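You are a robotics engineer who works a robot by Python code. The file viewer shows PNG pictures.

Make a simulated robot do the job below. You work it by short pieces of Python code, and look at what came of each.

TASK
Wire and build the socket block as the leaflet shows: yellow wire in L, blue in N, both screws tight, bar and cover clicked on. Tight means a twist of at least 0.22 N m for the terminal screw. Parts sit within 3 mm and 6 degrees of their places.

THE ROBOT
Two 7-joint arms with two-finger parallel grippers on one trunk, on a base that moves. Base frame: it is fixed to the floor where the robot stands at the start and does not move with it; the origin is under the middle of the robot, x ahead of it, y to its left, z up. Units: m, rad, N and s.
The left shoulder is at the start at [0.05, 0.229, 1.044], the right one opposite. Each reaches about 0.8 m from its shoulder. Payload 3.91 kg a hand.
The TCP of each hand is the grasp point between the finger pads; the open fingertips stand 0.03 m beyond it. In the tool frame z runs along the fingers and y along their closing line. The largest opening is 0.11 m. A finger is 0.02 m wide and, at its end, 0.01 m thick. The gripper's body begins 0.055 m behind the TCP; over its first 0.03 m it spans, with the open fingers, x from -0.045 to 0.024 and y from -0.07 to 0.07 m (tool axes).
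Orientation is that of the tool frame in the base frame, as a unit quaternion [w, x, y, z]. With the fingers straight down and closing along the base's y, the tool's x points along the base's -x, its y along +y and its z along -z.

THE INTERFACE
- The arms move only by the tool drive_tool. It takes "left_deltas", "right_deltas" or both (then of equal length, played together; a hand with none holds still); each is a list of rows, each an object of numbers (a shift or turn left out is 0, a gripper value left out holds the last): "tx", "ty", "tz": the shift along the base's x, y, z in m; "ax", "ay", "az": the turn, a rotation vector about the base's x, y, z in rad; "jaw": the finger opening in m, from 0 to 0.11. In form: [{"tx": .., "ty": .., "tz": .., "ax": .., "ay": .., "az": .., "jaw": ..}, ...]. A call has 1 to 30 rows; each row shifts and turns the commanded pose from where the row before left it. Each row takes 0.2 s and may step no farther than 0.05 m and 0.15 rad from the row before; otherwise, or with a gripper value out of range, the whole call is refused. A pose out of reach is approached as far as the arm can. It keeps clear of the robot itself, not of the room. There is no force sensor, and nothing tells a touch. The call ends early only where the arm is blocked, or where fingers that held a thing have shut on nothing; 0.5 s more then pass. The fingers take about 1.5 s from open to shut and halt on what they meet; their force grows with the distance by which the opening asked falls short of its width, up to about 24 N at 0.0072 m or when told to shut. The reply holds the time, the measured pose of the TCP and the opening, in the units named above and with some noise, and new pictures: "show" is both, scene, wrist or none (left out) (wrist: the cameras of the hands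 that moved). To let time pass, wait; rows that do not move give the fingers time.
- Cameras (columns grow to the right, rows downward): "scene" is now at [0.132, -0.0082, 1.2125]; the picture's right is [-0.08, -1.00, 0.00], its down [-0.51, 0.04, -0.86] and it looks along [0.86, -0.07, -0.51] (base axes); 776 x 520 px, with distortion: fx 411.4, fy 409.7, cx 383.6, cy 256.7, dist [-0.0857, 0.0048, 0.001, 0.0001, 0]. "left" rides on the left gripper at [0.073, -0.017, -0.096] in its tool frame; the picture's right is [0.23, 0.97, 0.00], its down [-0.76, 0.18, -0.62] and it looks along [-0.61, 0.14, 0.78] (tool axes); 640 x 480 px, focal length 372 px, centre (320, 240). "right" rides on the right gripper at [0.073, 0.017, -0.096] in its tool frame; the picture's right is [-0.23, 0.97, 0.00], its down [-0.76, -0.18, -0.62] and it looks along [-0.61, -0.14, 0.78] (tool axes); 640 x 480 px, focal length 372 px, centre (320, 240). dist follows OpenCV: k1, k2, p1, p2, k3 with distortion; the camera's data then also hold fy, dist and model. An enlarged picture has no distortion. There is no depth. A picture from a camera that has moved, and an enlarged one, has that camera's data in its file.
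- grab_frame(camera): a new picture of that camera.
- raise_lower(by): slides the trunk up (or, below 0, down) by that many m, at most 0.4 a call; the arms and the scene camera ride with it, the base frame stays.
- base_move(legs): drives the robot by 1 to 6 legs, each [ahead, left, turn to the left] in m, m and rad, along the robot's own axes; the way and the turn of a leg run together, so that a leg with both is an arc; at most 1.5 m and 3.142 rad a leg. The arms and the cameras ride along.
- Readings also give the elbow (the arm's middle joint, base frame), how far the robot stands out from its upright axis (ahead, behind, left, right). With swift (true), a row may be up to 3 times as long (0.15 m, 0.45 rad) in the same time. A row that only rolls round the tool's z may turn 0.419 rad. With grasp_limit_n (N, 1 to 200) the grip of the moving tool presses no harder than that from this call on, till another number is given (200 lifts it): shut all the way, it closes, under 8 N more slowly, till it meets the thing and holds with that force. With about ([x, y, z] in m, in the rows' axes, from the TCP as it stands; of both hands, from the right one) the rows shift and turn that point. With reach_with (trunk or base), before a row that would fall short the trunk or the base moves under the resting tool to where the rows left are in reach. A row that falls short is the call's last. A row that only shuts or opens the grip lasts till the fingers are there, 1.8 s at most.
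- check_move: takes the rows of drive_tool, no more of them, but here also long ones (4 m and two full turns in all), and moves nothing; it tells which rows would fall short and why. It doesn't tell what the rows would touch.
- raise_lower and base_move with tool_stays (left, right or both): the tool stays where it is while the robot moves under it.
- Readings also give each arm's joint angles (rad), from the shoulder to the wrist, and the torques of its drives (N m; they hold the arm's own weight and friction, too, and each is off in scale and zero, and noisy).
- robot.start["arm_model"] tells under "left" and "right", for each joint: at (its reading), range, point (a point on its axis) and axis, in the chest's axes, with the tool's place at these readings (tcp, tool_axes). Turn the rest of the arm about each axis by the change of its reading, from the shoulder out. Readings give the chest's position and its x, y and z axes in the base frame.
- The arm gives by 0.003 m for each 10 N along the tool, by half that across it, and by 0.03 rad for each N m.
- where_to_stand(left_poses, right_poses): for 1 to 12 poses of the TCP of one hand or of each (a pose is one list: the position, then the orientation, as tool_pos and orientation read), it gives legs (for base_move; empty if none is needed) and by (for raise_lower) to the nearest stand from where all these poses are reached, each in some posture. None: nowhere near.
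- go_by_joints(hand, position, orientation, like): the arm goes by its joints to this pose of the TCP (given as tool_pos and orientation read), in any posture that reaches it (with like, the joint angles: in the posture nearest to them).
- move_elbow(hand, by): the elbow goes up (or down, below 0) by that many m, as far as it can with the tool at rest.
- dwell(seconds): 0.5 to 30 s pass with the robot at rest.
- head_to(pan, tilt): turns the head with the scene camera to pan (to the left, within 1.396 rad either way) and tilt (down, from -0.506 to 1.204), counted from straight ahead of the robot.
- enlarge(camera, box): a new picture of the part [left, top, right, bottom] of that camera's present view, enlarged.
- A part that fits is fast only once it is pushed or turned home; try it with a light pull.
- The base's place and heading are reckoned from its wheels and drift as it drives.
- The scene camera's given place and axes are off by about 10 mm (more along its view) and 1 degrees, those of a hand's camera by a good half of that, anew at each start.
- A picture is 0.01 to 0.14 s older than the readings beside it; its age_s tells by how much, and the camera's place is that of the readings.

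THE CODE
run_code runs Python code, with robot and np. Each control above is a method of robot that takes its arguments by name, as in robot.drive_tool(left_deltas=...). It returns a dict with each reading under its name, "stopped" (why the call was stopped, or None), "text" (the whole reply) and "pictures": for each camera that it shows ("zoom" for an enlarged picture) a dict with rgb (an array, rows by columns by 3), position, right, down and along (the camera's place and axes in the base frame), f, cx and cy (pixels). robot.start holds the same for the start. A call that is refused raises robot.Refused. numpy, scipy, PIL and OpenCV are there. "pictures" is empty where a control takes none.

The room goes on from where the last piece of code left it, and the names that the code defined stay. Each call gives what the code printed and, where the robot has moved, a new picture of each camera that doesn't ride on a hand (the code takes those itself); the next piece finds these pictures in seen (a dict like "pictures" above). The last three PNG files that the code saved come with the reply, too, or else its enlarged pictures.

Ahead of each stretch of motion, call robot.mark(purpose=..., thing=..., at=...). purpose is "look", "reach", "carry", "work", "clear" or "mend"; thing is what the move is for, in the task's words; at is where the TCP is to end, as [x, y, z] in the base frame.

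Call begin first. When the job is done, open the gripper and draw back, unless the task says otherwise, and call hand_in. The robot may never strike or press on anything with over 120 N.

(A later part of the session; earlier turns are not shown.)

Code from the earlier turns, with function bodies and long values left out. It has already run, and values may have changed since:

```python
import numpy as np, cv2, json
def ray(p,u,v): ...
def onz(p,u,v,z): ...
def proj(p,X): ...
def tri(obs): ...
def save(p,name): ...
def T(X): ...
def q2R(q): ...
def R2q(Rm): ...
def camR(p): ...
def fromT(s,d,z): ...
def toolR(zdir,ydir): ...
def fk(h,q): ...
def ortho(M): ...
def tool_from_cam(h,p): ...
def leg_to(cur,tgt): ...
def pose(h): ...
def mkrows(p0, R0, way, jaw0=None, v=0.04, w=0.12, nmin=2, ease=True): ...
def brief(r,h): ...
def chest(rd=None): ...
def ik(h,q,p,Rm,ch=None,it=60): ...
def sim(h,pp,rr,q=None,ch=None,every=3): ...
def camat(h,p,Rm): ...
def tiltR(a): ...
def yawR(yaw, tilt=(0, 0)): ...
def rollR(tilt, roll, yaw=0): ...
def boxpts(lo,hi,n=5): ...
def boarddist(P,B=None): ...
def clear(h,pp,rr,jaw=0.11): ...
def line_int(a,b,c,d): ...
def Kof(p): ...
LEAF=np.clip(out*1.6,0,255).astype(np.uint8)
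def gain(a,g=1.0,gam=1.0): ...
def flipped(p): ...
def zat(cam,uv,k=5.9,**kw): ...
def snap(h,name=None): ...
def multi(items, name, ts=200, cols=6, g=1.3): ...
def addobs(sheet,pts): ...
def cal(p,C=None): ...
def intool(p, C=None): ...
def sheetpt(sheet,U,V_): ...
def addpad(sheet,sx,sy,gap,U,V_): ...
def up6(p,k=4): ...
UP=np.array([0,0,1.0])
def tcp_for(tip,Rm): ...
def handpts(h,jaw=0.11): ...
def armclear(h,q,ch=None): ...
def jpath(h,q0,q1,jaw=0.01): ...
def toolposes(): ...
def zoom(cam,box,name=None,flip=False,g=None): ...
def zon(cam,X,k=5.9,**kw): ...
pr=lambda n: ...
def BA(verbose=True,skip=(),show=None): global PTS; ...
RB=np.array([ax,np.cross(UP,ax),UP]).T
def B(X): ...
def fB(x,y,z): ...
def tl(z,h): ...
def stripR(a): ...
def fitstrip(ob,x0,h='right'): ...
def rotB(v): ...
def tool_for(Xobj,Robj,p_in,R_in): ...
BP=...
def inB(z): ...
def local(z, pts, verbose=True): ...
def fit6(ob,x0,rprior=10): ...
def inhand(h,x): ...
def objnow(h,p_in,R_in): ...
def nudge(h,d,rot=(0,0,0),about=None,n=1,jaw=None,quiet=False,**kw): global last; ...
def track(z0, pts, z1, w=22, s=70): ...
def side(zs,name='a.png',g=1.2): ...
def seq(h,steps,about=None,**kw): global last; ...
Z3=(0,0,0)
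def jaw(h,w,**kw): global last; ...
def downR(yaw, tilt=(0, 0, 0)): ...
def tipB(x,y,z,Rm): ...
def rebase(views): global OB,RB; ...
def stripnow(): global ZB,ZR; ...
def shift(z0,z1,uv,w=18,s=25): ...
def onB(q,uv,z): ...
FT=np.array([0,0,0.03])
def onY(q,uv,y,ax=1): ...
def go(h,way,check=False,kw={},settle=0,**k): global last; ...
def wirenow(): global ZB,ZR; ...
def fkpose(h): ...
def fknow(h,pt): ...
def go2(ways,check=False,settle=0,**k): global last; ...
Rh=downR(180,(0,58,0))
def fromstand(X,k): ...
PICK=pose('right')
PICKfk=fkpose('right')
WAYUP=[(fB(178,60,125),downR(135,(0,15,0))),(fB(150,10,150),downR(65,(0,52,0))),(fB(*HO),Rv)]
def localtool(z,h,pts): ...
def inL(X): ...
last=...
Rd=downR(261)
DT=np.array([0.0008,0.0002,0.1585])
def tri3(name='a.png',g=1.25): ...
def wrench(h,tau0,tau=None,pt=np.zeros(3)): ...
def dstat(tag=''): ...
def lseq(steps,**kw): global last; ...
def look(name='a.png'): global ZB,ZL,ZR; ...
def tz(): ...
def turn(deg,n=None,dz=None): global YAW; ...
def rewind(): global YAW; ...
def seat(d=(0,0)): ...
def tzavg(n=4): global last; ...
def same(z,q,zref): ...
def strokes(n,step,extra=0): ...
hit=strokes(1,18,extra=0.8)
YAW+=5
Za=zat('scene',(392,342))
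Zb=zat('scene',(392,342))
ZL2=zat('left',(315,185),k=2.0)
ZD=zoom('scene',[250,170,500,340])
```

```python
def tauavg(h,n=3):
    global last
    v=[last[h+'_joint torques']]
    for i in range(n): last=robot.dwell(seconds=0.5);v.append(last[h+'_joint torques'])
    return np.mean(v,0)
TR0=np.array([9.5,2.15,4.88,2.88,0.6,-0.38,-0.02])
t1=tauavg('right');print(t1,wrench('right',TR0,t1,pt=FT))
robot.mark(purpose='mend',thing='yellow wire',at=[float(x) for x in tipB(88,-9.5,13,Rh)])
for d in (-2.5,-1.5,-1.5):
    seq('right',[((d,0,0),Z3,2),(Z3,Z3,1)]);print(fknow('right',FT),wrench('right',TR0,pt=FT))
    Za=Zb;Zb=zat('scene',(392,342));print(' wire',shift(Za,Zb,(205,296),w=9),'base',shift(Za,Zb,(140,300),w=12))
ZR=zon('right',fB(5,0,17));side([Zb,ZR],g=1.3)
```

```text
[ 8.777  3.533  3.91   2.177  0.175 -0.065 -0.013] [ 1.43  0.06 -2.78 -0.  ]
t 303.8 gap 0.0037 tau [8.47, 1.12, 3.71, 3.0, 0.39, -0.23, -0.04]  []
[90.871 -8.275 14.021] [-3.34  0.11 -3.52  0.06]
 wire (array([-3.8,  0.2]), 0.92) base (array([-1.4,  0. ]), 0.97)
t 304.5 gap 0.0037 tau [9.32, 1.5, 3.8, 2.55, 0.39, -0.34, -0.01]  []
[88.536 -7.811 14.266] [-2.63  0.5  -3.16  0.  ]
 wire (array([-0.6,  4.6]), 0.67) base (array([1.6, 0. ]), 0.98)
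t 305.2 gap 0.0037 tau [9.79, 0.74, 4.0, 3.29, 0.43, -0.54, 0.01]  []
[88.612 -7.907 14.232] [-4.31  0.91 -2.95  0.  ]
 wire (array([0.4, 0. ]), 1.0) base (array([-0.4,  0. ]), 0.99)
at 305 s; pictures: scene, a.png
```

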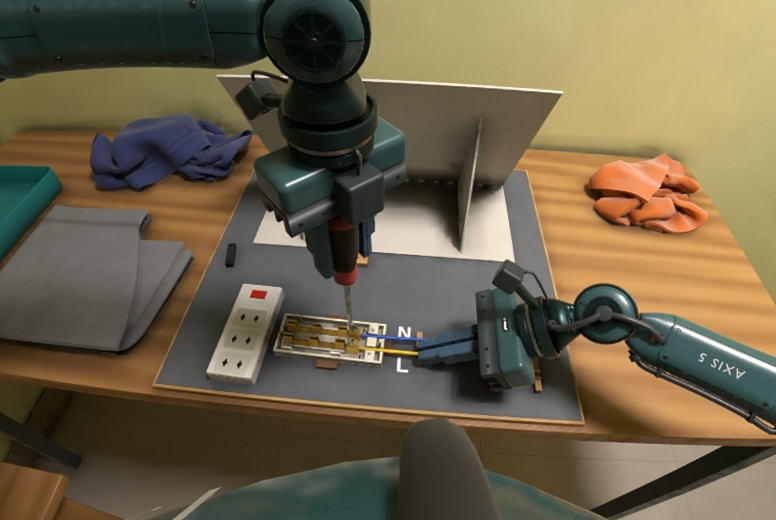

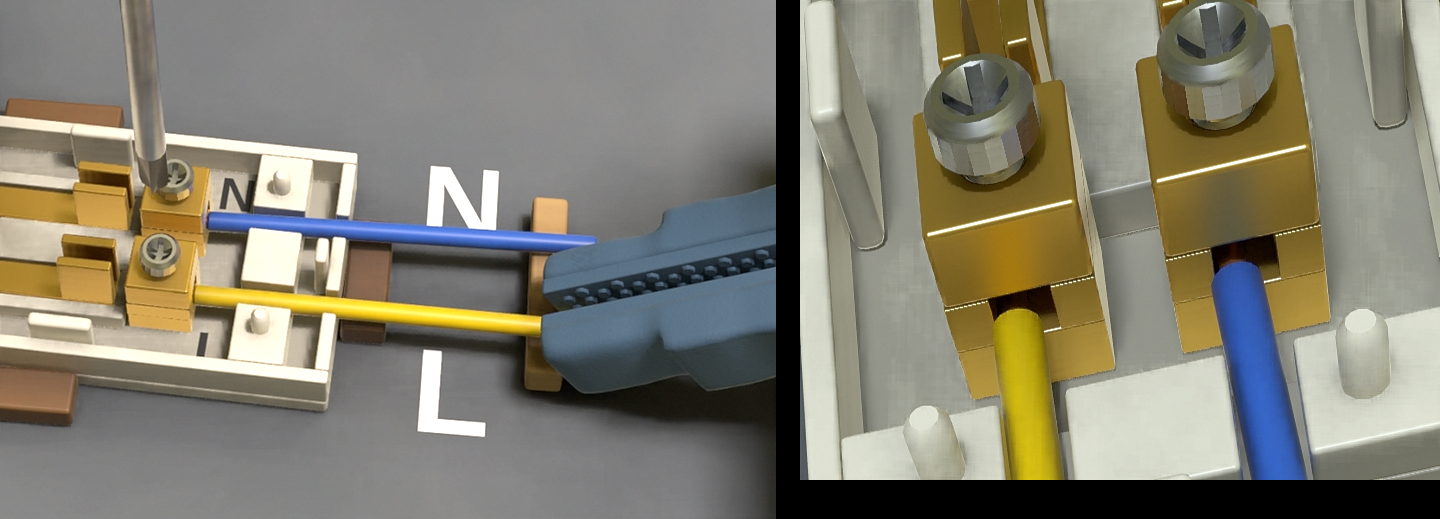

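```python
a=cv2.resize(LEAF[1260:1500,100:400],None,fx=3,fy=3,interpolation=cv2.INTER_CUBIC)
b=cv2.resize(LEAF[1320:1440,780:900],None,fx=6,fy=6,interpolation=cv2.INTER_CUBIC)
save(np.hstack([a,b]),'a.png')
```

```text
at 305 s; pictures: a.png
```

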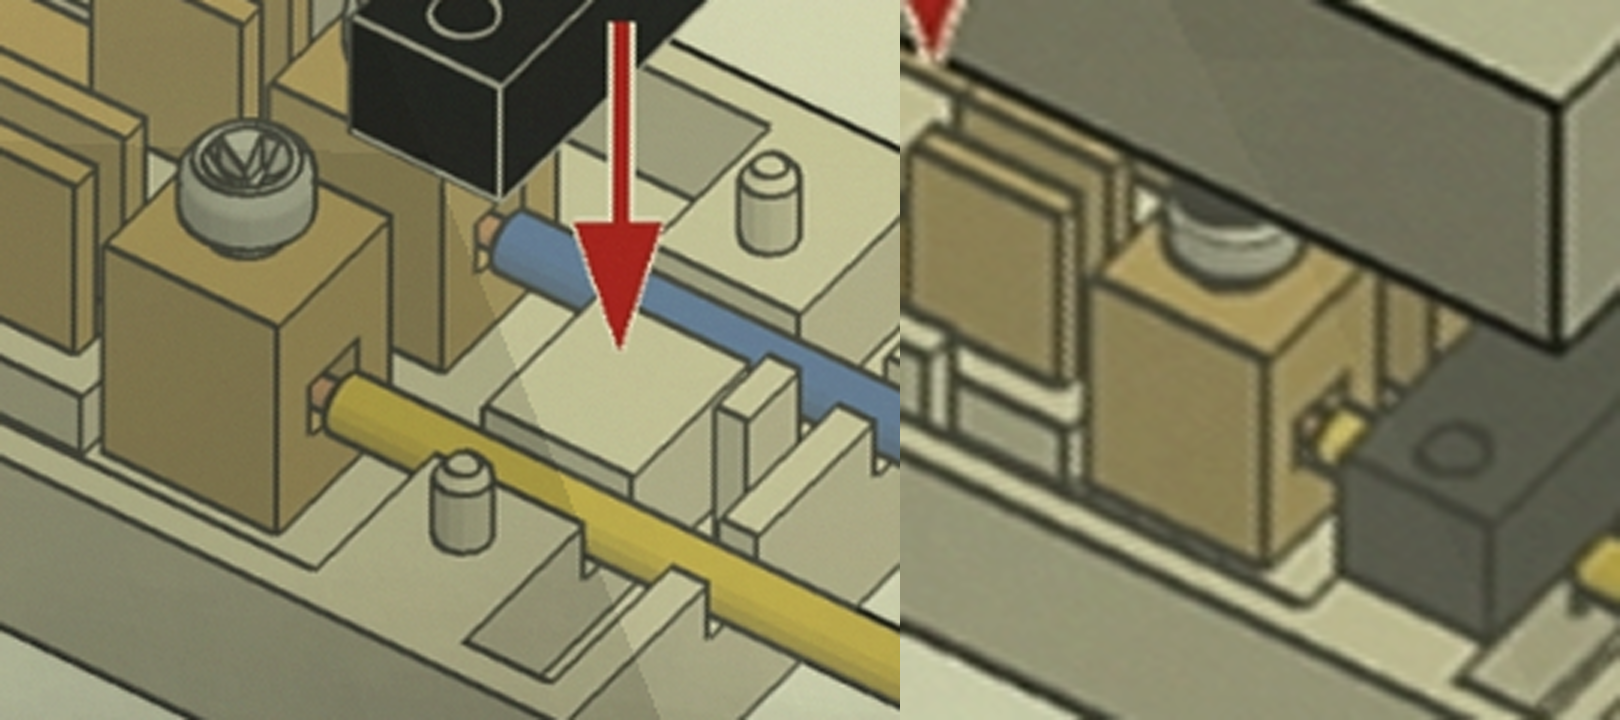

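```python
robot.mark(purpose='clear',thing='yellow wire',at=[float(x) for x in tipB(110,-9.5,20,Rh)])
seq('right',[((1.2,0,0.5),Z3,1)])
if jaw('right',0.009,grasp_limit_n=200)<0.007: last=robot.dwell(seconds=0.5);print(last['right_finger_gap'])
Rv=downR(0,(0,90,0));Rl=downR(133);gpt=np.array([0,0,0.021]);p0,R0=pose('right')
HO=np.array([112,3,165.])
ways={'right':[(p0+RB@[0.02,0,0.006],R0),(tipB(165,0,70,Rh),downR(165,(0,62,0))),(fB(205,3,135),downR(85,(0,76,0)),0.042),(fB(*(HO+[42,0,-3]))-Rv@gpt,Rv)],
      'left':[(fB(HO[0],HO[1],HO[2]-115.0)-Rl@DT,Rl)]}
o=go2(ways,check=True,w=0.145);hp=handpts('right',0.03);pp,rr=o['right'];print('minz',[round(min(B(x)[2] for x in pp[i]+rr[i].apply(hp))) for i in range(0,len(pp),3)])
robot.mark(purpose='carry',thing='screwdriver',at=[float(x) for x in ways['left'][0][0]])
go2(ways,w=0.145,settle=1)
print(fknow('left',DT),fknow('right',gpt))
ZD=zoom('scene',[325,200,585,374]);P1=snap('right');side([ZD,P1],g=1.3)
```

```text
t 305.5 gap 0.0037 tau [9.75, 0.92, 4.42, 3.47, 0.54, -0.54, -0.04]  []
t 306.3 gap 0.0095 
24 every row is in reach
minz [4, 57, 74, 82, 90, 76, 51, 43, 52]
right t 311.5  gap 0.0423 q [ 0.88  1.08 -1.35  1.9  -0.14  0.75  1.18] tau [8.78, 3.72, 5.46, 2.2, 0.72, 0.34, -0.08] err [-1.2 -0.7  2.8] []
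left t 311.5  gap 0.0332 q [ 1.8   0.16 -1.65  1.7   1.78 -1.5  -0.87] tau [13.06, 1.11, 6.83, -1.06, -0.02, -0.08, -0.08] err [ 1.8 -0.7  3.9] []
[112.781   3.709  53.99 ] [152.592   3.397 163.786]
at 312 s; pictures: scene, a.png
```

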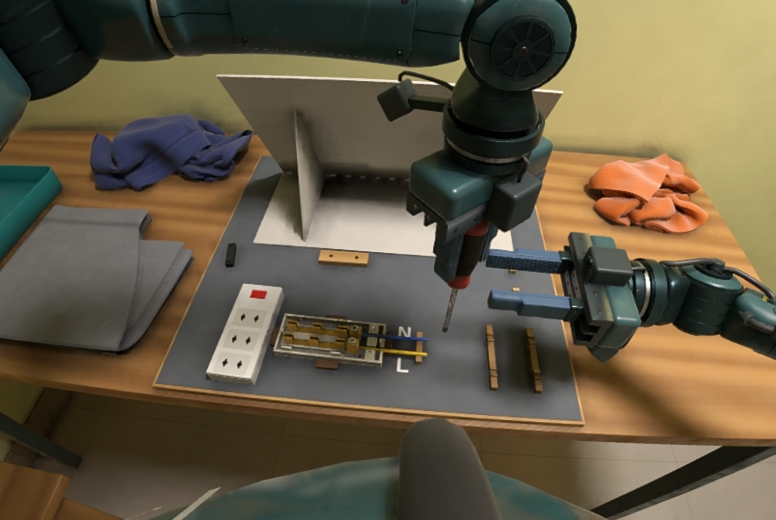

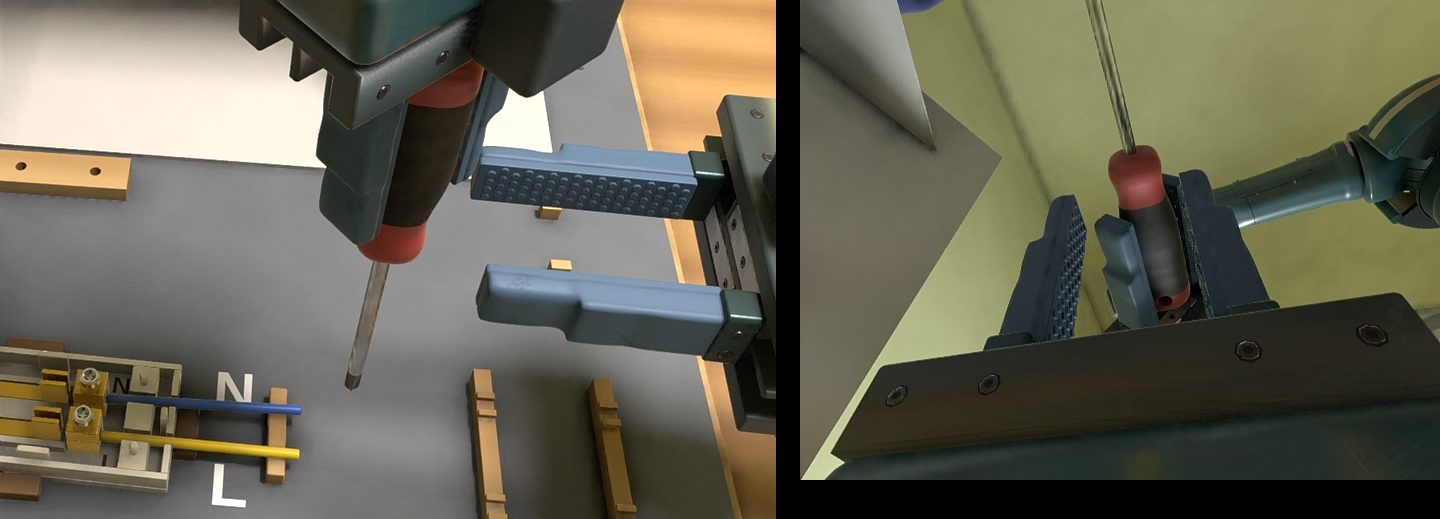

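```python
j=onB(intool(P1),(331,150),0.0608)*1e3;print(j)
d=np.array([-39.8,-j[1],min(2.5,14.2-j[0])]);print(d)
robot.mark(purpose='reach',thing='screwdriver',at=[float(x) for x in fB(*HO)-Rv@gpt])
seq('right',[(d*[0.5,1,1],Z3,1),(d*[0.5,0,0],Z3,2),(Z3,Z3,1)]);print(fknow('right',gpt))
g=jaw('right',0.0)
P1=snap('right');Z=zat('right',(322,185));print('junction',proj(intool(Z),[0.0142,0,0.01965]))
if 0.023<g<0.029:
    robot.mark(purpose='clear',thing='screwdriver',at=[float(x) for x in fB(40,60,215)])
    if jaw('left',0.05)<0.044: last=robot.dwell(seconds=0.5)
ZD=zoom('scene',[325,200,585,374]);side([ZD,Z],g=1.3)
Zb=zon('scene',fB(-200,135,5),name='b.png',g=1.8)
```

```text
[ 9.705  2.934 60.8  ]
[-39.8    -2.934   2.5  ]
t 312.5 gap 0.0423 tau [9.16, 2.62, 5.1, 2.59, 0.63, 0.35, -0.06]  []
[113.15   -0.903 165.443]
t 313.2 gap 0.0256 
junction [325.858 253.468]
t 313.8 gap 0.0502
at 314 s; pictures: scene, a.png, b.png
```

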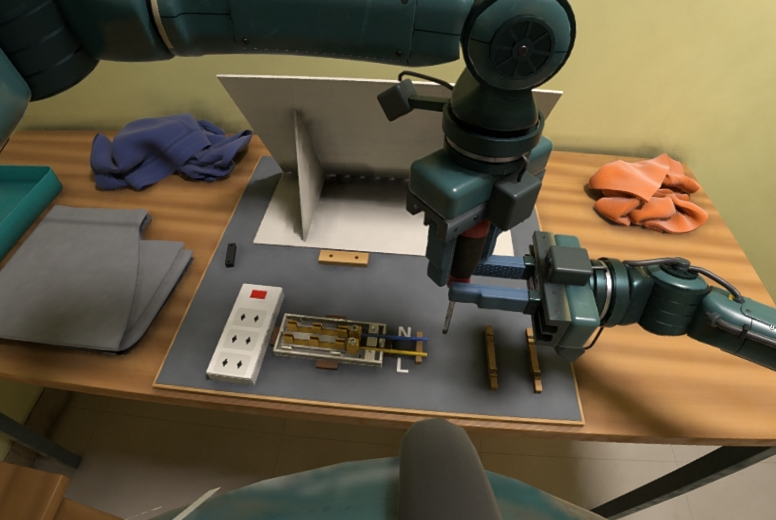

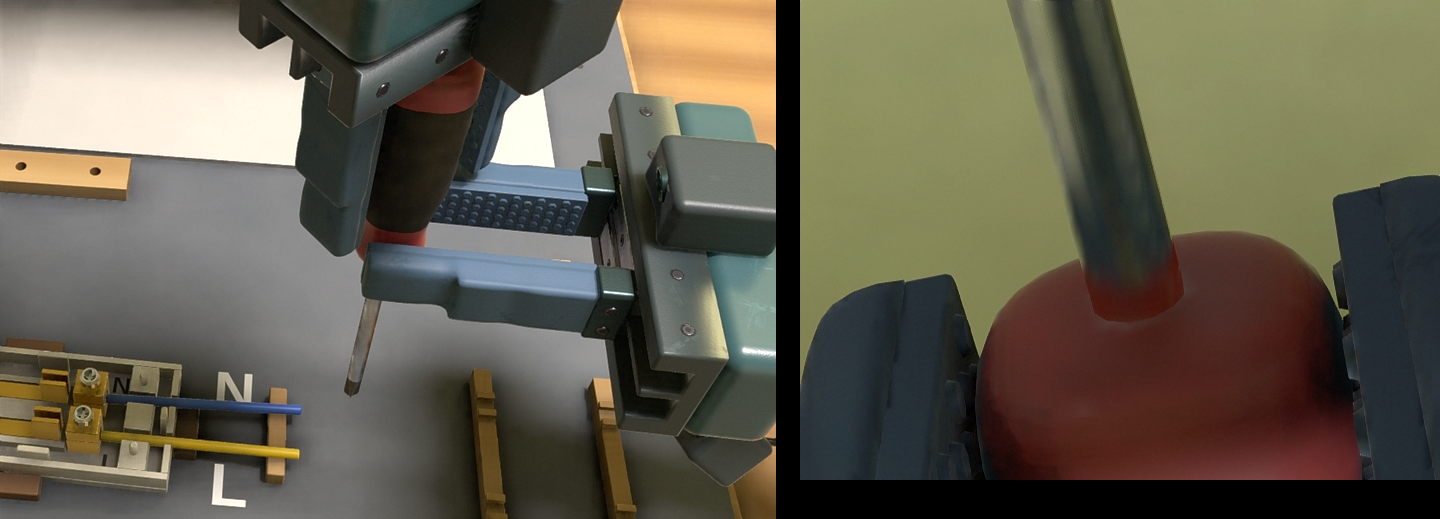

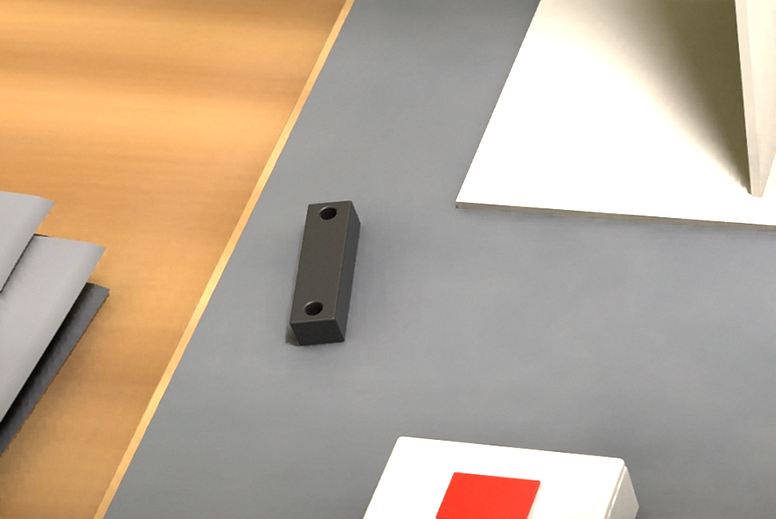

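```python
qs=inB(Zb);a=onB(qs,(344,342),0);hb=onY(qs,(336,319),a[1])[2]
h1,h2=onB(qs,(328,212),hb),onB(qs,(313,307),hb);bc=(h1+h2)/2;ba=np.degrees(np.arctan2(h1[1]-h2[1],h1[0]-h2[0]))-90
print(hb,h1,h2,np.linalg.norm(h1-h2),ba,np.linalg.norm(onB(qs,(290,322),hb)-onB(qs,(336,319),hb)),np.linalg.norm(onB(qs,(351,201),hb)-onB(qs,(336,319),hb)))
Rb=downR(180+ba);p0,R0=pose('left')
robot.mark(purpose='reach',thing='bar',at=[float(x) for x in tipB(bc[0],bc[1],3,Rb)])
go('left',[(p0+R0[:,0]*0.055,R0)],v=0.03)
Rg=PICKfk[1];pg=PICK[0]+Rg[:,0]*0.003
ways={'left':[(tipB(-90,70,130,Rb),downR(165),0.064),(tipB(bc[0],bc[1],20,Rb),Rb)],
      'right':[(p-R_@gpt,R_) for p,R_ in WAYUP[1::-1]]+[(pg+0.05*UP,Rg),(pg+0.014*UP,Rg)]}
o=go2(ways,check=True,w=0.145);clear('right',*o['right'],0.03);clear('left',*o['left'],0.064);print(armclear('left',sim('left',*o['left'],every=30)))
robot.mark(purpose='carry',thing='screwdriver',at=[float(x) for x in pg])
go2(ways,w=0.145)
print(fknow('right',FT),B(PICKfk[0]+PICKfk[1]@FT),fknow('left',FT))
ZD=zoom('scene',[405,215,585,335]);ZL=zat('left',(320,185),k=2.5);side([ZD,ZL],g=1.5)
```

```text
9.624920786704934 [-223.589  147.797    9.625] [-215.104  113.927    9.625] 34.916415812447575 14.064259979334807 11.977662293527409 43.458466546153545
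t 314.9  gap 0.0502 q [ 1.78  0.26 -1.66  1.65  1.76 -1.52 -1.02] tau [14.04, 0.12, 6.31, -0.52, 0.01, -0.08, -0.07] err [-3.5  0.1 -3.6] []
27 every row is in reach
board clearance 0.019 at 23 max d 0.276
board clearance 0.03 at 10 max d 0.28
0 [ 1.77  0.26 -1.66  1.65  1.76 -1.52 -1.02] 0.0 elb [0.866 0.049 1.202] wr [0.576 0.125 1.189]
10 [ 1.53  0.81 -1.87  1.44  1.59 -1.24 -0.71] 0.0 elb [ 1.019 -0.023  1.127] wr [0.868 0.218 1.031]
0.0860421933619628
left t 320.8  gap 0.0642 q [ 1.54  0.81 -1.88  1.44  1.58 -1.24 -0.71] tau [13.56, 0.72, 5.85, -0.03, -0.05, -0.05, -0.02] err [0.6 0.2 1.6] []
right t 320.8  gap 0.0252 q [ 1.49  0.36 -1.81  1.35 -1.64  1.37 -0.55] tau [17.03, 0.23, 5.55, 0.22, -0.05, 0.1, 0.03] err [0.8 2.3 0.8] []
[177.855 133.845  20.901] [179.094 131.095   5.51 ] [-218.606  130.586   21.77 ]
at 321 s; pictures: scene, a.png
```

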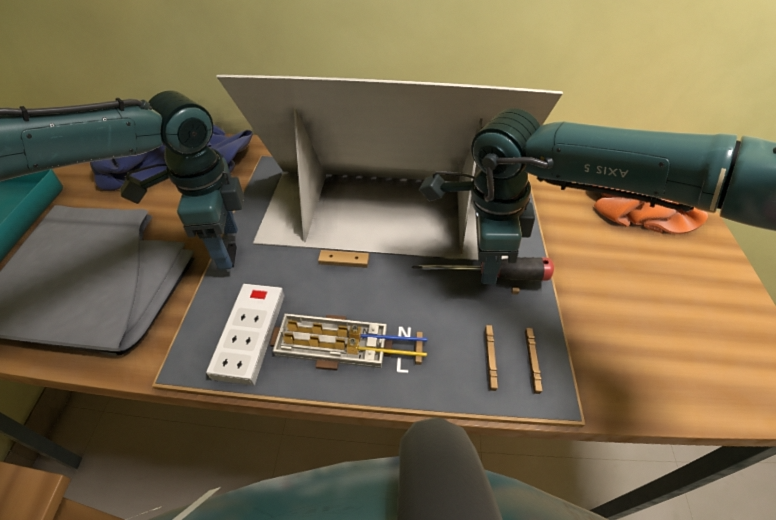

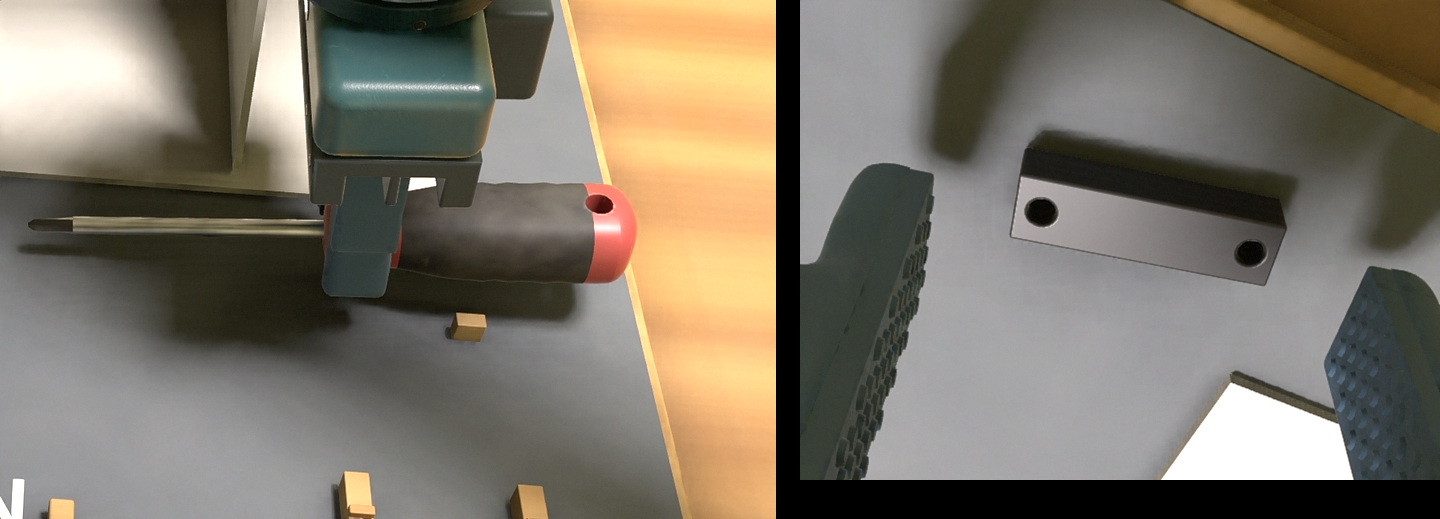

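```python
seq('right',[((-1,-2,-7),Z3,1),((0,0,-8.5),Z3,3),(Z3,Z3,1)]);print(fknow('right',FT))
if fknow('right',FT)[2]>6.8 and last['right_joint torques'][2]>5.0: seq('right',[((0,0,-1.5),Z3,2)]);print(fknow('right',FT))
robot.mark(purpose='clear',thing='screwdriver',at=[float(x) for x in pg+0.04*UP])
if jaw('right',0.04)<0.035: last=robot.dwell(seconds=0.5)
ql=inB(ZL);h1,h2=onB(ql,(450,252),9.6),onB(ql,(241,212),9.6);bc=(h1+h2)/2;ba2=np.degrees(np.arctan2(h1[1]-h2[1],h1[0]-h2[0]))-90
p0,R0=pose('left');ft=B(p0+R0@FT);print(bc,ba2,np.linalg.norm(h1-h2),ft)
Rh=downR(180,(0,58,0));p1,R1=pose('right')
d=np.array([bc[0]-ft[0],bc[1]-ft[1],2.6-21.3])
ways={'right':[(p1+0.034*UP,R1),(tipB(150,55,55,Rh),downR(180,(0,35,0))),(tipB(110,0.5,17,Rh),Rh,0.008)]}
go2(ways,w=0.145)
robot.mark(purpose='reach',thing='bar',at=[float(x) for x in tipB(bc[0],bc[1],3,Rb)])
seq('left',[(d*[1,1,0.4],(0,0,ba2-ba),1,0.056),(d*[0,0,0.6],Z3,3)]);print(fknow('left',FT),fknow('right',FT))
g=jaw('left',0.0)
ZL=zat('left',(320,185),k=2.5,name='a.png',g=1.5)
```

```text
t 322.1 gap 0.0252 tau [14.86, -0.3, 4.44, 0.34, 0.2, 0.22, 0.01]  []
[177.482 131.458   4.69 ]
t 322.6 gap 0.0404 
[-219.768  131.644    9.6  ] 14.492415923629693 34.88189008628511 [-218.961  131.088   21.515]
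right t 325.1  gap 0.009 q [ 0.91  0.89 -1.48  1.86 -1.16  0.56 -1.16] tau [10.47, 1.7, 5.55, 2.11, 0.56, -0.36, -0.04] err [-0.7 -2.2 -2.4] []
t 326.1 gap 0.0562 tau [13.83, 0.46, 6.0, 0.08, -0.07, -0.06, -0.03]  []
[-218.115  131.075    2.185] [108.335  -1.126  16.169]
t 327.2 gap 0.0435
at 327 s; pictures: scene, a.png
```

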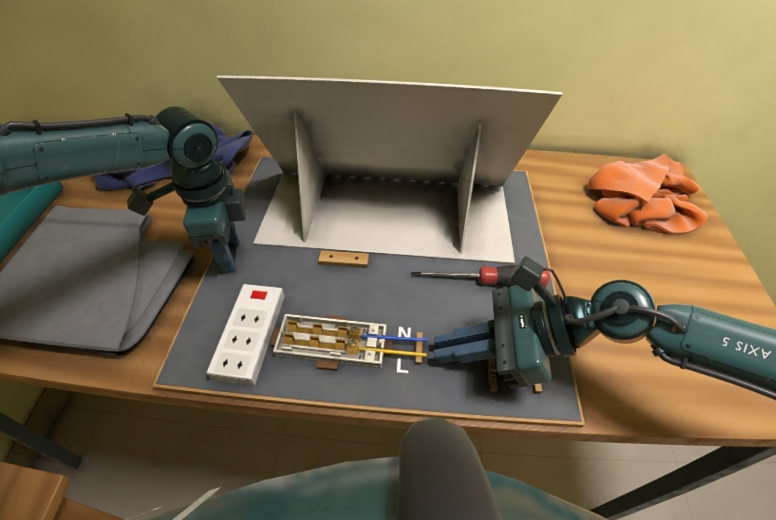

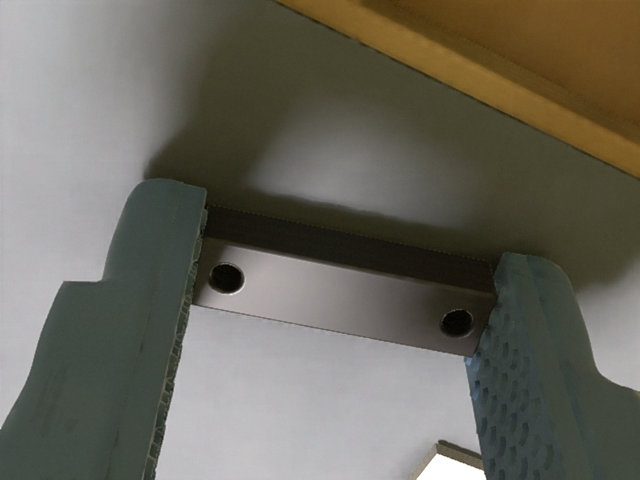

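```python
q=intool(ZL)
for z in (0.021,0.023,0.025):
    a,b=onB(q,(226,277),z)*1e3,onB(q,(457,323),z)*1e3;print(a,b,np.linalg.norm(a-b))
a,b=onB(q,(226,277),0.0228),onB(q,(457,323),0.0228);bp=(a+b)/2+[0,0,0.0096];bR=downR(180).T@RB;ZLbar=ZL
robot.mark(purpose='carry',thing='bar',at=[float(x) for x in tool_for(fB(23.3,0,14),RB,bp,bR)[0]])
seq('right',[((-11.3,2.6,-1.5),Z3,3)]);print(fknow('right',FT))
p0,R0=pose('left')
go('left',[(p0+0.03*UP+RB@[0.005,-0.005,0],R0),tool_for(fB(-60,45,52),RB,bp,bR),tool_for(fB(18,2,42),RB,bp,bR),tool_for(fB(23.3,0,29),RB,bp,bR)],v=0.03,settle=1)
print(fknow('left',bp))
ZL=zat('left',(325,190),k=3.6);ZR=zon('right',fB(23.3,0,20),k=3.6);side([ZL,ZR],g=1.6)
```

```text
[  1.599 -17.544  21.   ] [ 1.443 16.806 21.   ] 34.349981909603514
[  0.276 -17.512  23.   ] [ 0.117 17.455 23.   ] 34.967621189831554
[ -1.046 -17.48   25.   ] [-1.208 18.105 25.   ] 35.58526047005959
t 328.1 gap 0.009 tau [10.96, 1.77, 5.05, 2.24, 0.4, -0.46, 0.03]  []
[97.866  2.249 15.882]
t 331.1  gap 0.0435 q [ 1.56  0.4  -1.88  1.87  1.46 -1.27 -0.1 ] tau [13.08, 0.46, 6.19, 0.86, 0.04, -0.1, -0.14] err [ 1.3  1.1 -0.3] []
[25.17   0.922 29.341]
at 331 s; pictures: scene, a.png
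```

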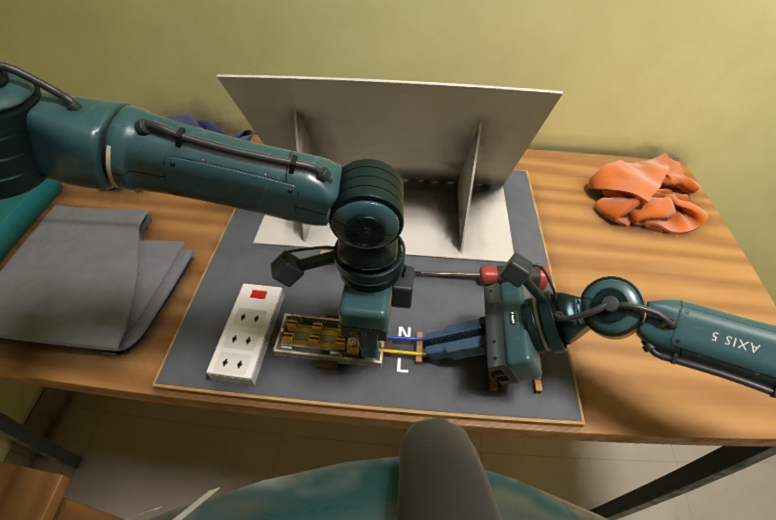

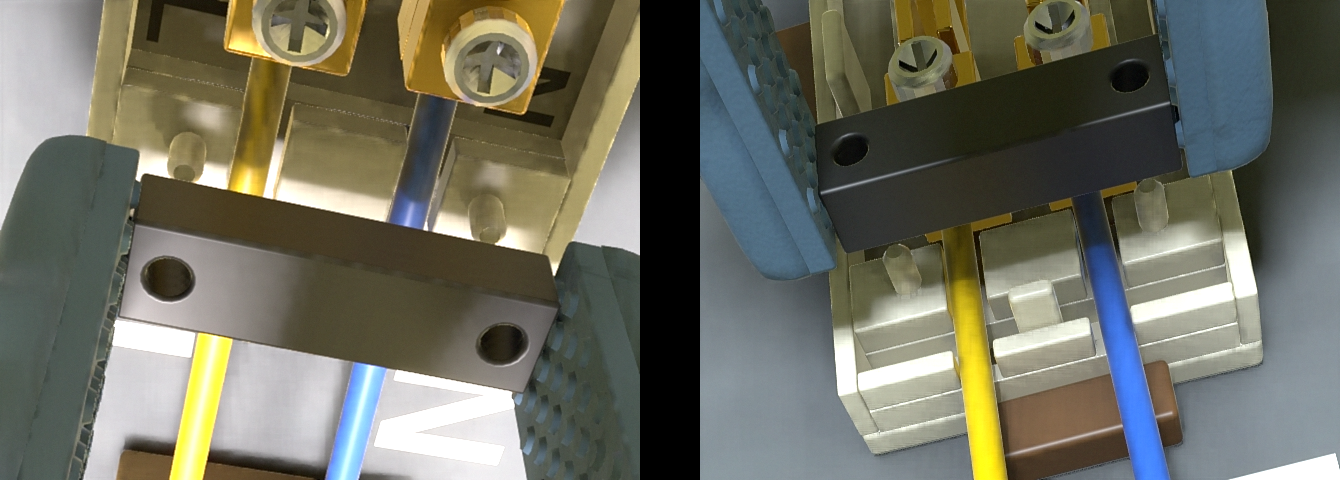

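```python
BP.update(pegN=(23.3,17.5,19.8),pegL=(23.3,-17.5,19.8),hN=(0.2,9.5,28.6),hL=(0.2,-9.5,28.6))
ql=local(ZL,dict(pegL=(184,174),pegN=(488,235)));qr=local(ZR,dict(pegL=(197,254),pegN=(450,188)))
def tr2(a,b): X,e=tri([(ql,*a),(qr,*b)]);print(np.round(X,2),e);return X
pl_,pn_=tr2((184,174),(197,254)),tr2((488,235),(450,188));hl_,hn_=tr2((168,277),(150,150)),tr2((502,343),(430,76));sl_=tr2((300,22),(221,59));sn_=tr2((489,68),(357,21))
dyaw=np.degrees(np.arctan2(*(pn_-pl_)[[1,0]])-np.arctan2(*(hn_-hl_)[[1,0]]));bot=(hl_+hn_)/2-[0,0,9.6];pc=(pl_+pn_)/2;print(dyaw,bot,pc)
off=bot-fknow('left',bp);d=np.array([pc[0],pc[1],21.3])-bot
ZL0,ZR0=ZL,ZR;qr0=qr
seq('left',[(d*[0.8,0.8,1],(0,0,dyaw),3),(Z3,Z3,1)],about=bp);print(fknow('left',bp)+off)
ZL=zat('left',(325,190),k=3.6);ZR=zon('right',fB(23.3,0,20),k=3.6);side([ZL,ZR],g=1.6)
```

```text
left shift [-0.1  -0.88  0.24] res [-0.4 -0.5  0.2  0.5]
right shift [-0.4  -0.    0.33] res [ 0.1 -0.2 -0.1  0.1]
[ 23.35 -17.48  19.82] [array([-0.3, -0. ]), array([ 0.2, -0.1])]
[23.26 17.49 19.76] [array([0.2, 0. ]), array([-0.2,  0.1])]
[ 24.68 -17.4   38.36] [array([-0.9, -0. ]), array([ 0.7, -0.2])]
[24.92 17.63 38.24] [array([-0.9, -0.1]), array([ 0.7, -0.4])]
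[-0.04 -9.43 28.34] [array([-0.1, -0. ]), array([ 0., -0.])]
[ 0.29  9.46 28.54] [array([0.3, 0. ]), array([-0.2,  0.1])]
0.5317150757361623 [24.796  0.113 28.701] [23.305  0.008 19.789]
t 332.0 gap 0.0435 tau [12.98, 0.57, 6.37, 1.01, -0.05, 0.03, -0.1]  []
[23.126  0.609 20.74 ]
at 332 s; pictures: scene, a.png
```

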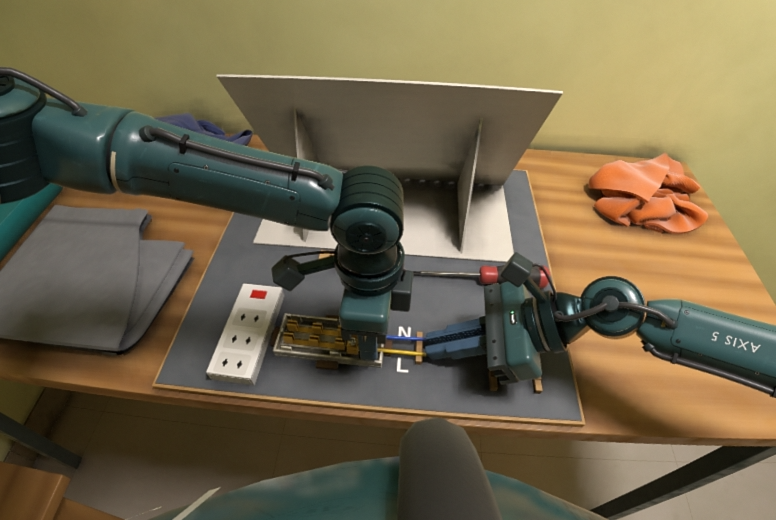

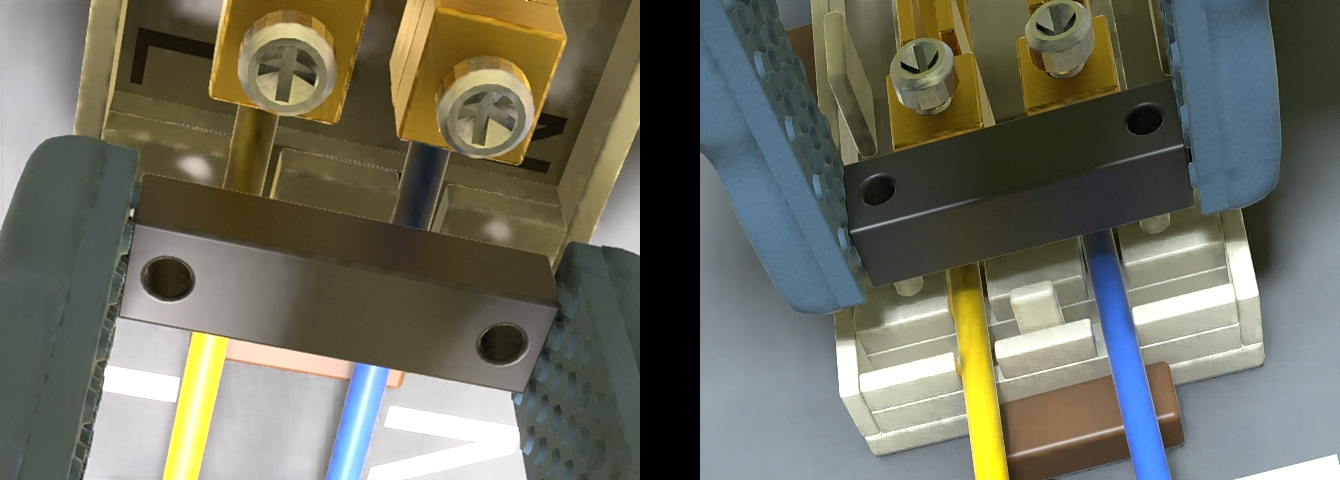

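```python
BP.update(hL=tuple(sl_),hN=tuple(sn_))
ql=local(ZL,dict(hL=(286,73),hN=(485,119)));qr=local(ZR,dict(hL=(222.5,61),hN=(358.5,23)))
hl_,hn_=tr2((168,277),(177,190)),tr2((502,343),(444,119));bot=(hl_+hn_)/2-[0,0,9.6];dyaw=np.degrees(np.arctan2(*(pn_-pl_)[[1,0]])-np.arctan2(*(hn_-hl_)[[1,0]]));print(bot,dyaw)
off=bot-fknow('left',bp);d=np.array([pc[0],pc[1],20.0])-bot
TL0=np.array([13.0,0.5,6.3,0.9,-0.02,-0.04,-0.08])
robot.mark(purpose='work',thing='bar',at=[float(x) for x in tool_for(fB(23.3,0,14),RB,bp,bR)[0]])
seq('left',[(d*[0.8,0.8,1],(0,0,dyaw*0.8),2),((0,0,-3.5),Z3,4),(Z3,Z3,1)],about=bp);print(fknow('left',bp)+off,wrench('left',TL0,pt=bp))
ZL=zat('left',(325,190),k=3.6);ZR=zon('right',fB(23.3,0,20),k=3.6);side([ZL,ZR],g=1.6)
```

```text
left shift [ 0.5  -0.58  0.23] res [ 0.2 -1.5 -0.3  1.6]
right shift [-0.31  0.2   0.26] res [ 0.2 -0.2 -0.2  0.1]
[ 22.88 -16.54  30.49] [array([-3. , -0.1]), array([ 2.2, -0.7])]
[22.76 18.31 30.33] [array([-1.2, -0.2]), array([ 0.9, -0.6])]
[22.818  0.885 20.81 ] -0.05136333303995651
t 333.5 gap 0.0435 tau [12.87, -0.05, 6.28, 0.61, -0.08, -0.02, -0.1]  []
[22.068 -0.308 16.693] [ 0.13  0.29 -0.45 -0.02]
at 334 s; pictures: scene, a.png
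```

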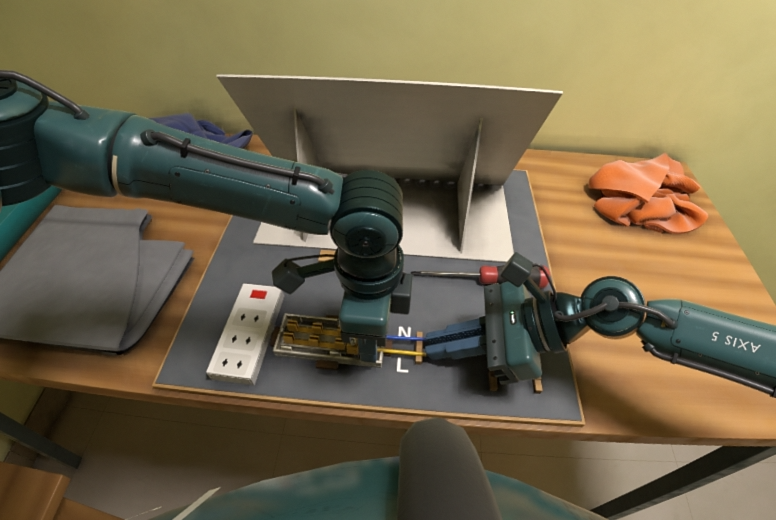

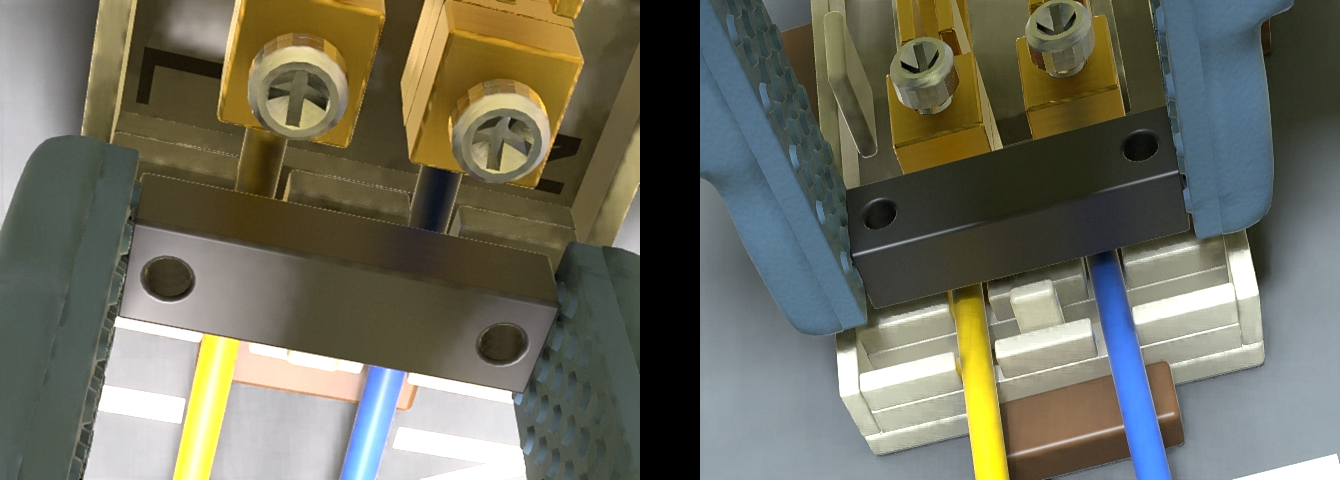

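```python
import inspect
print(fknow('left',bp)+off, wrench('left',TL0,pt=bp))
print(bp,off)
s=snap('scene','s.png'); ql=snap('left','l.png'); qr=snap('right','r.png')
```

```text
[22.068 -0.308 16.693] [ 0.13  0.29 -0.45 -0.02]
[ 0.    -0.     0.032] [-0.681 -0.532 -0.57 ]
at 334 s; pictures: s.png, l.png, r.png
```

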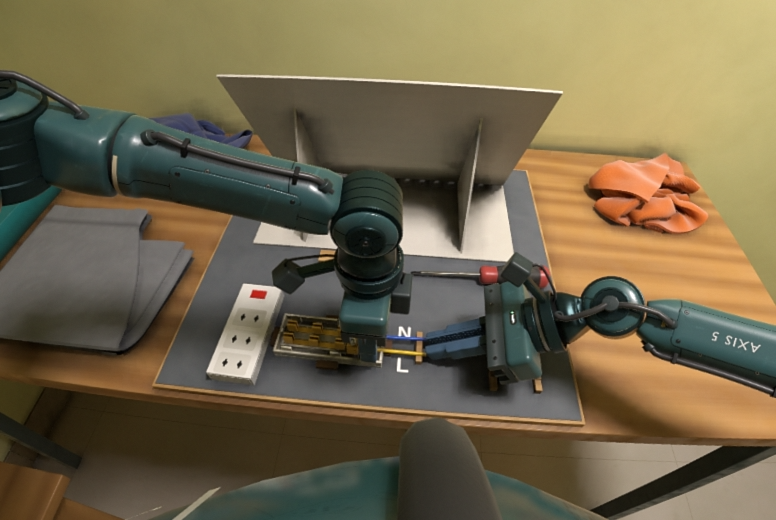

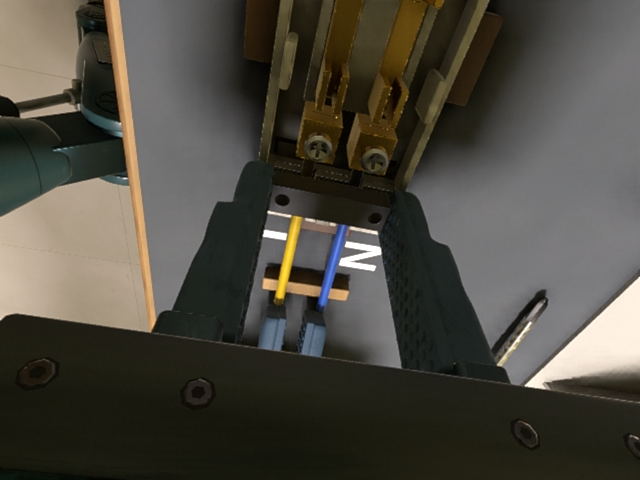

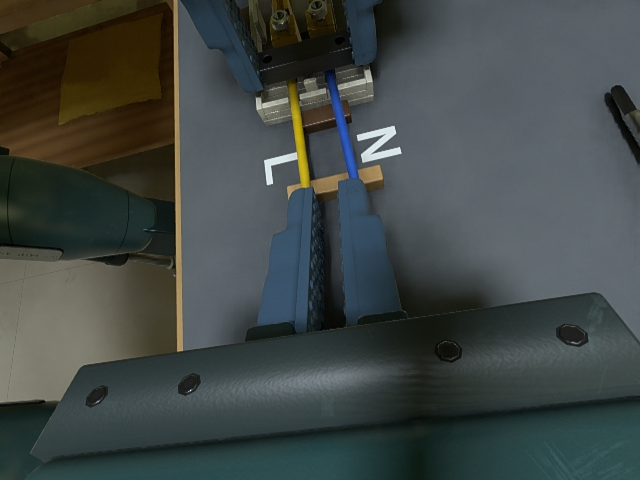

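```python
zr0=zat('right',(310,70),4); zl0=zat('left',(330,190),4); side([zr0,zl0],'a.png',1.5)
zs0=zon('scene',fB(22,0,18)); save(gain(zs0['rgb'],1.5,0.85),'b.png')
```

```text
at 334 s; pictures: a.png, b.png
```

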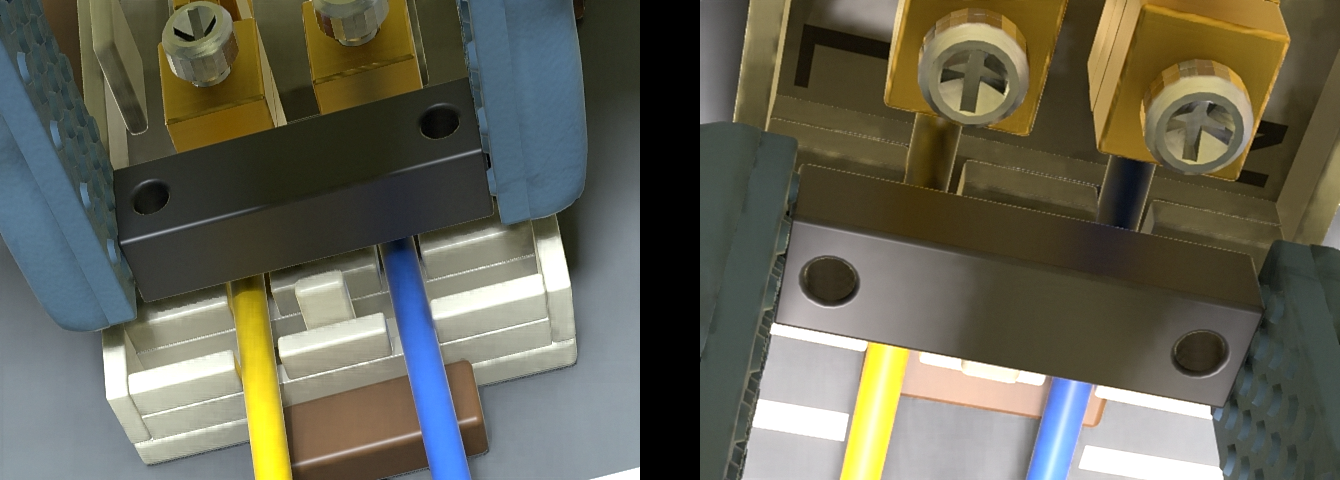

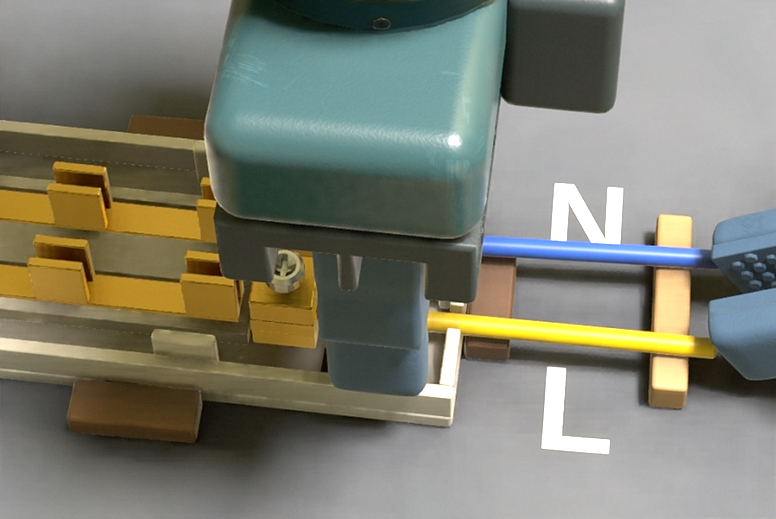

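```python
p,Rm=pose('left')
robot.mark(purpose='work',thing='bar',at=[float(v) for v in p-UP*0.005])
seq('left',[((0,0,-3),(0,0,0),3)])
print(fknow('left',bp)+off, wrench('left',TL0,pt=bp))
zr1=zat('right',(310,70),4); zl1=zat('left',(330,190),4); side([zr1,zl1],'a.png',1.5)
```

```text
t 334.3 gap 0.0435 tau [10.73, -0.8, 4.95, 1.86, 0.21, 0.1, 0.0]  []
[22.115  0.237 14.306] [ 0.87 -1.22 -4.92  0.05]
at 334 s; pictures: scene, a.png
```

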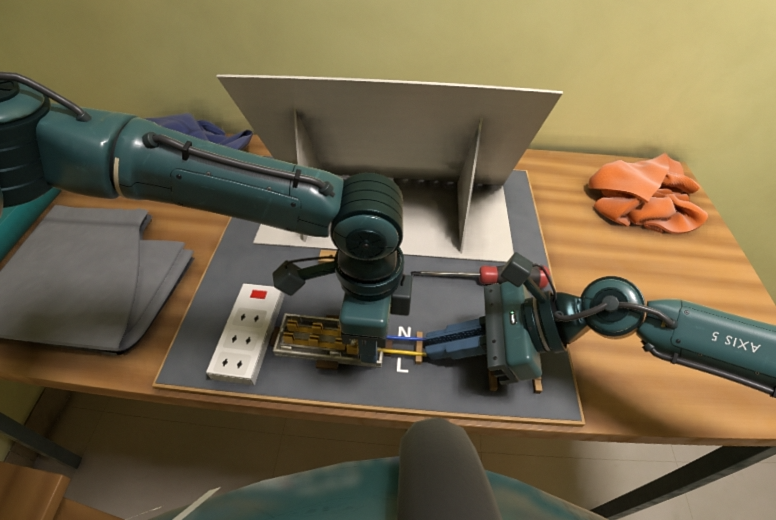

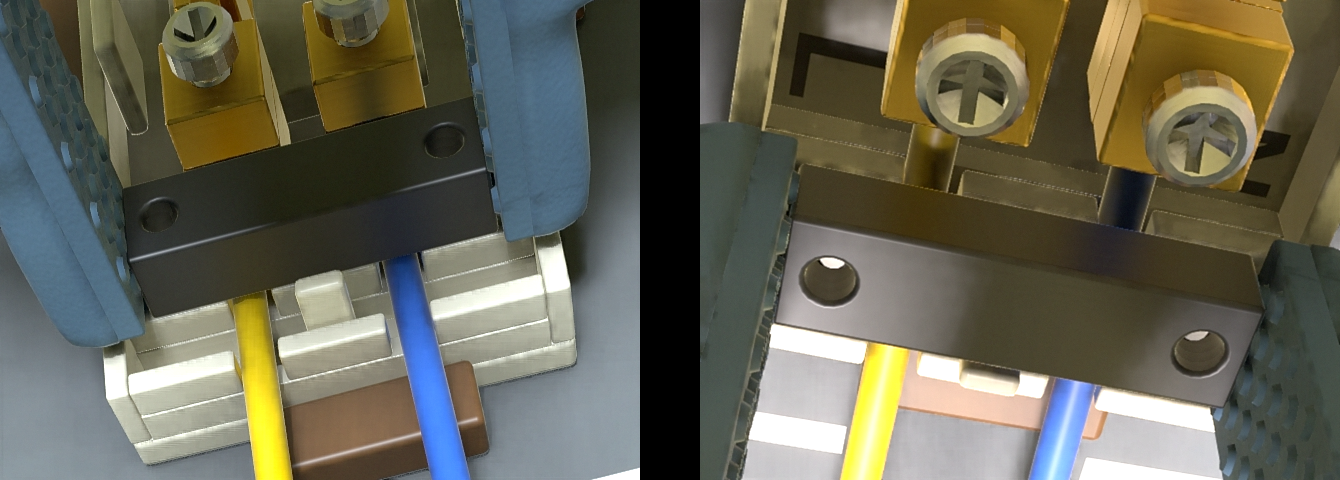

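```python
seq('left',[((0,0,-2.5),(0,0,0),3)])
print(fknow('left',bp)+off, wrench('left',TL0,pt=bp))
zr2=zat('right',(310,70),4); zl2=zat('left',(330,190),4); side([zr2,zl2],'a.png',1.5)
for uv in [(158,213),(443,140),(330,340),(200,50)]: print(uv,shift(zr1,zr2,uv))
```

```text
t 335.0 gap 0.0435 tau [10.01, -0.2, 4.25, 0.97, 0.24, 0.16, -0.01]  []
[22.772 -0.173 14.337] [ 1.01 -1.01 -7.62  0.07]
(158, 213) (array([0.8, 0.6]), 0.97)
(443, 140) (array([ 1. , -0.2]), 0.96)
(330, 340) (array([1.6, 0. ]), 1.0)
(200, 50) (array([1., 0.]), 0.99)
at 335 s; pictures: scene, a.png
```

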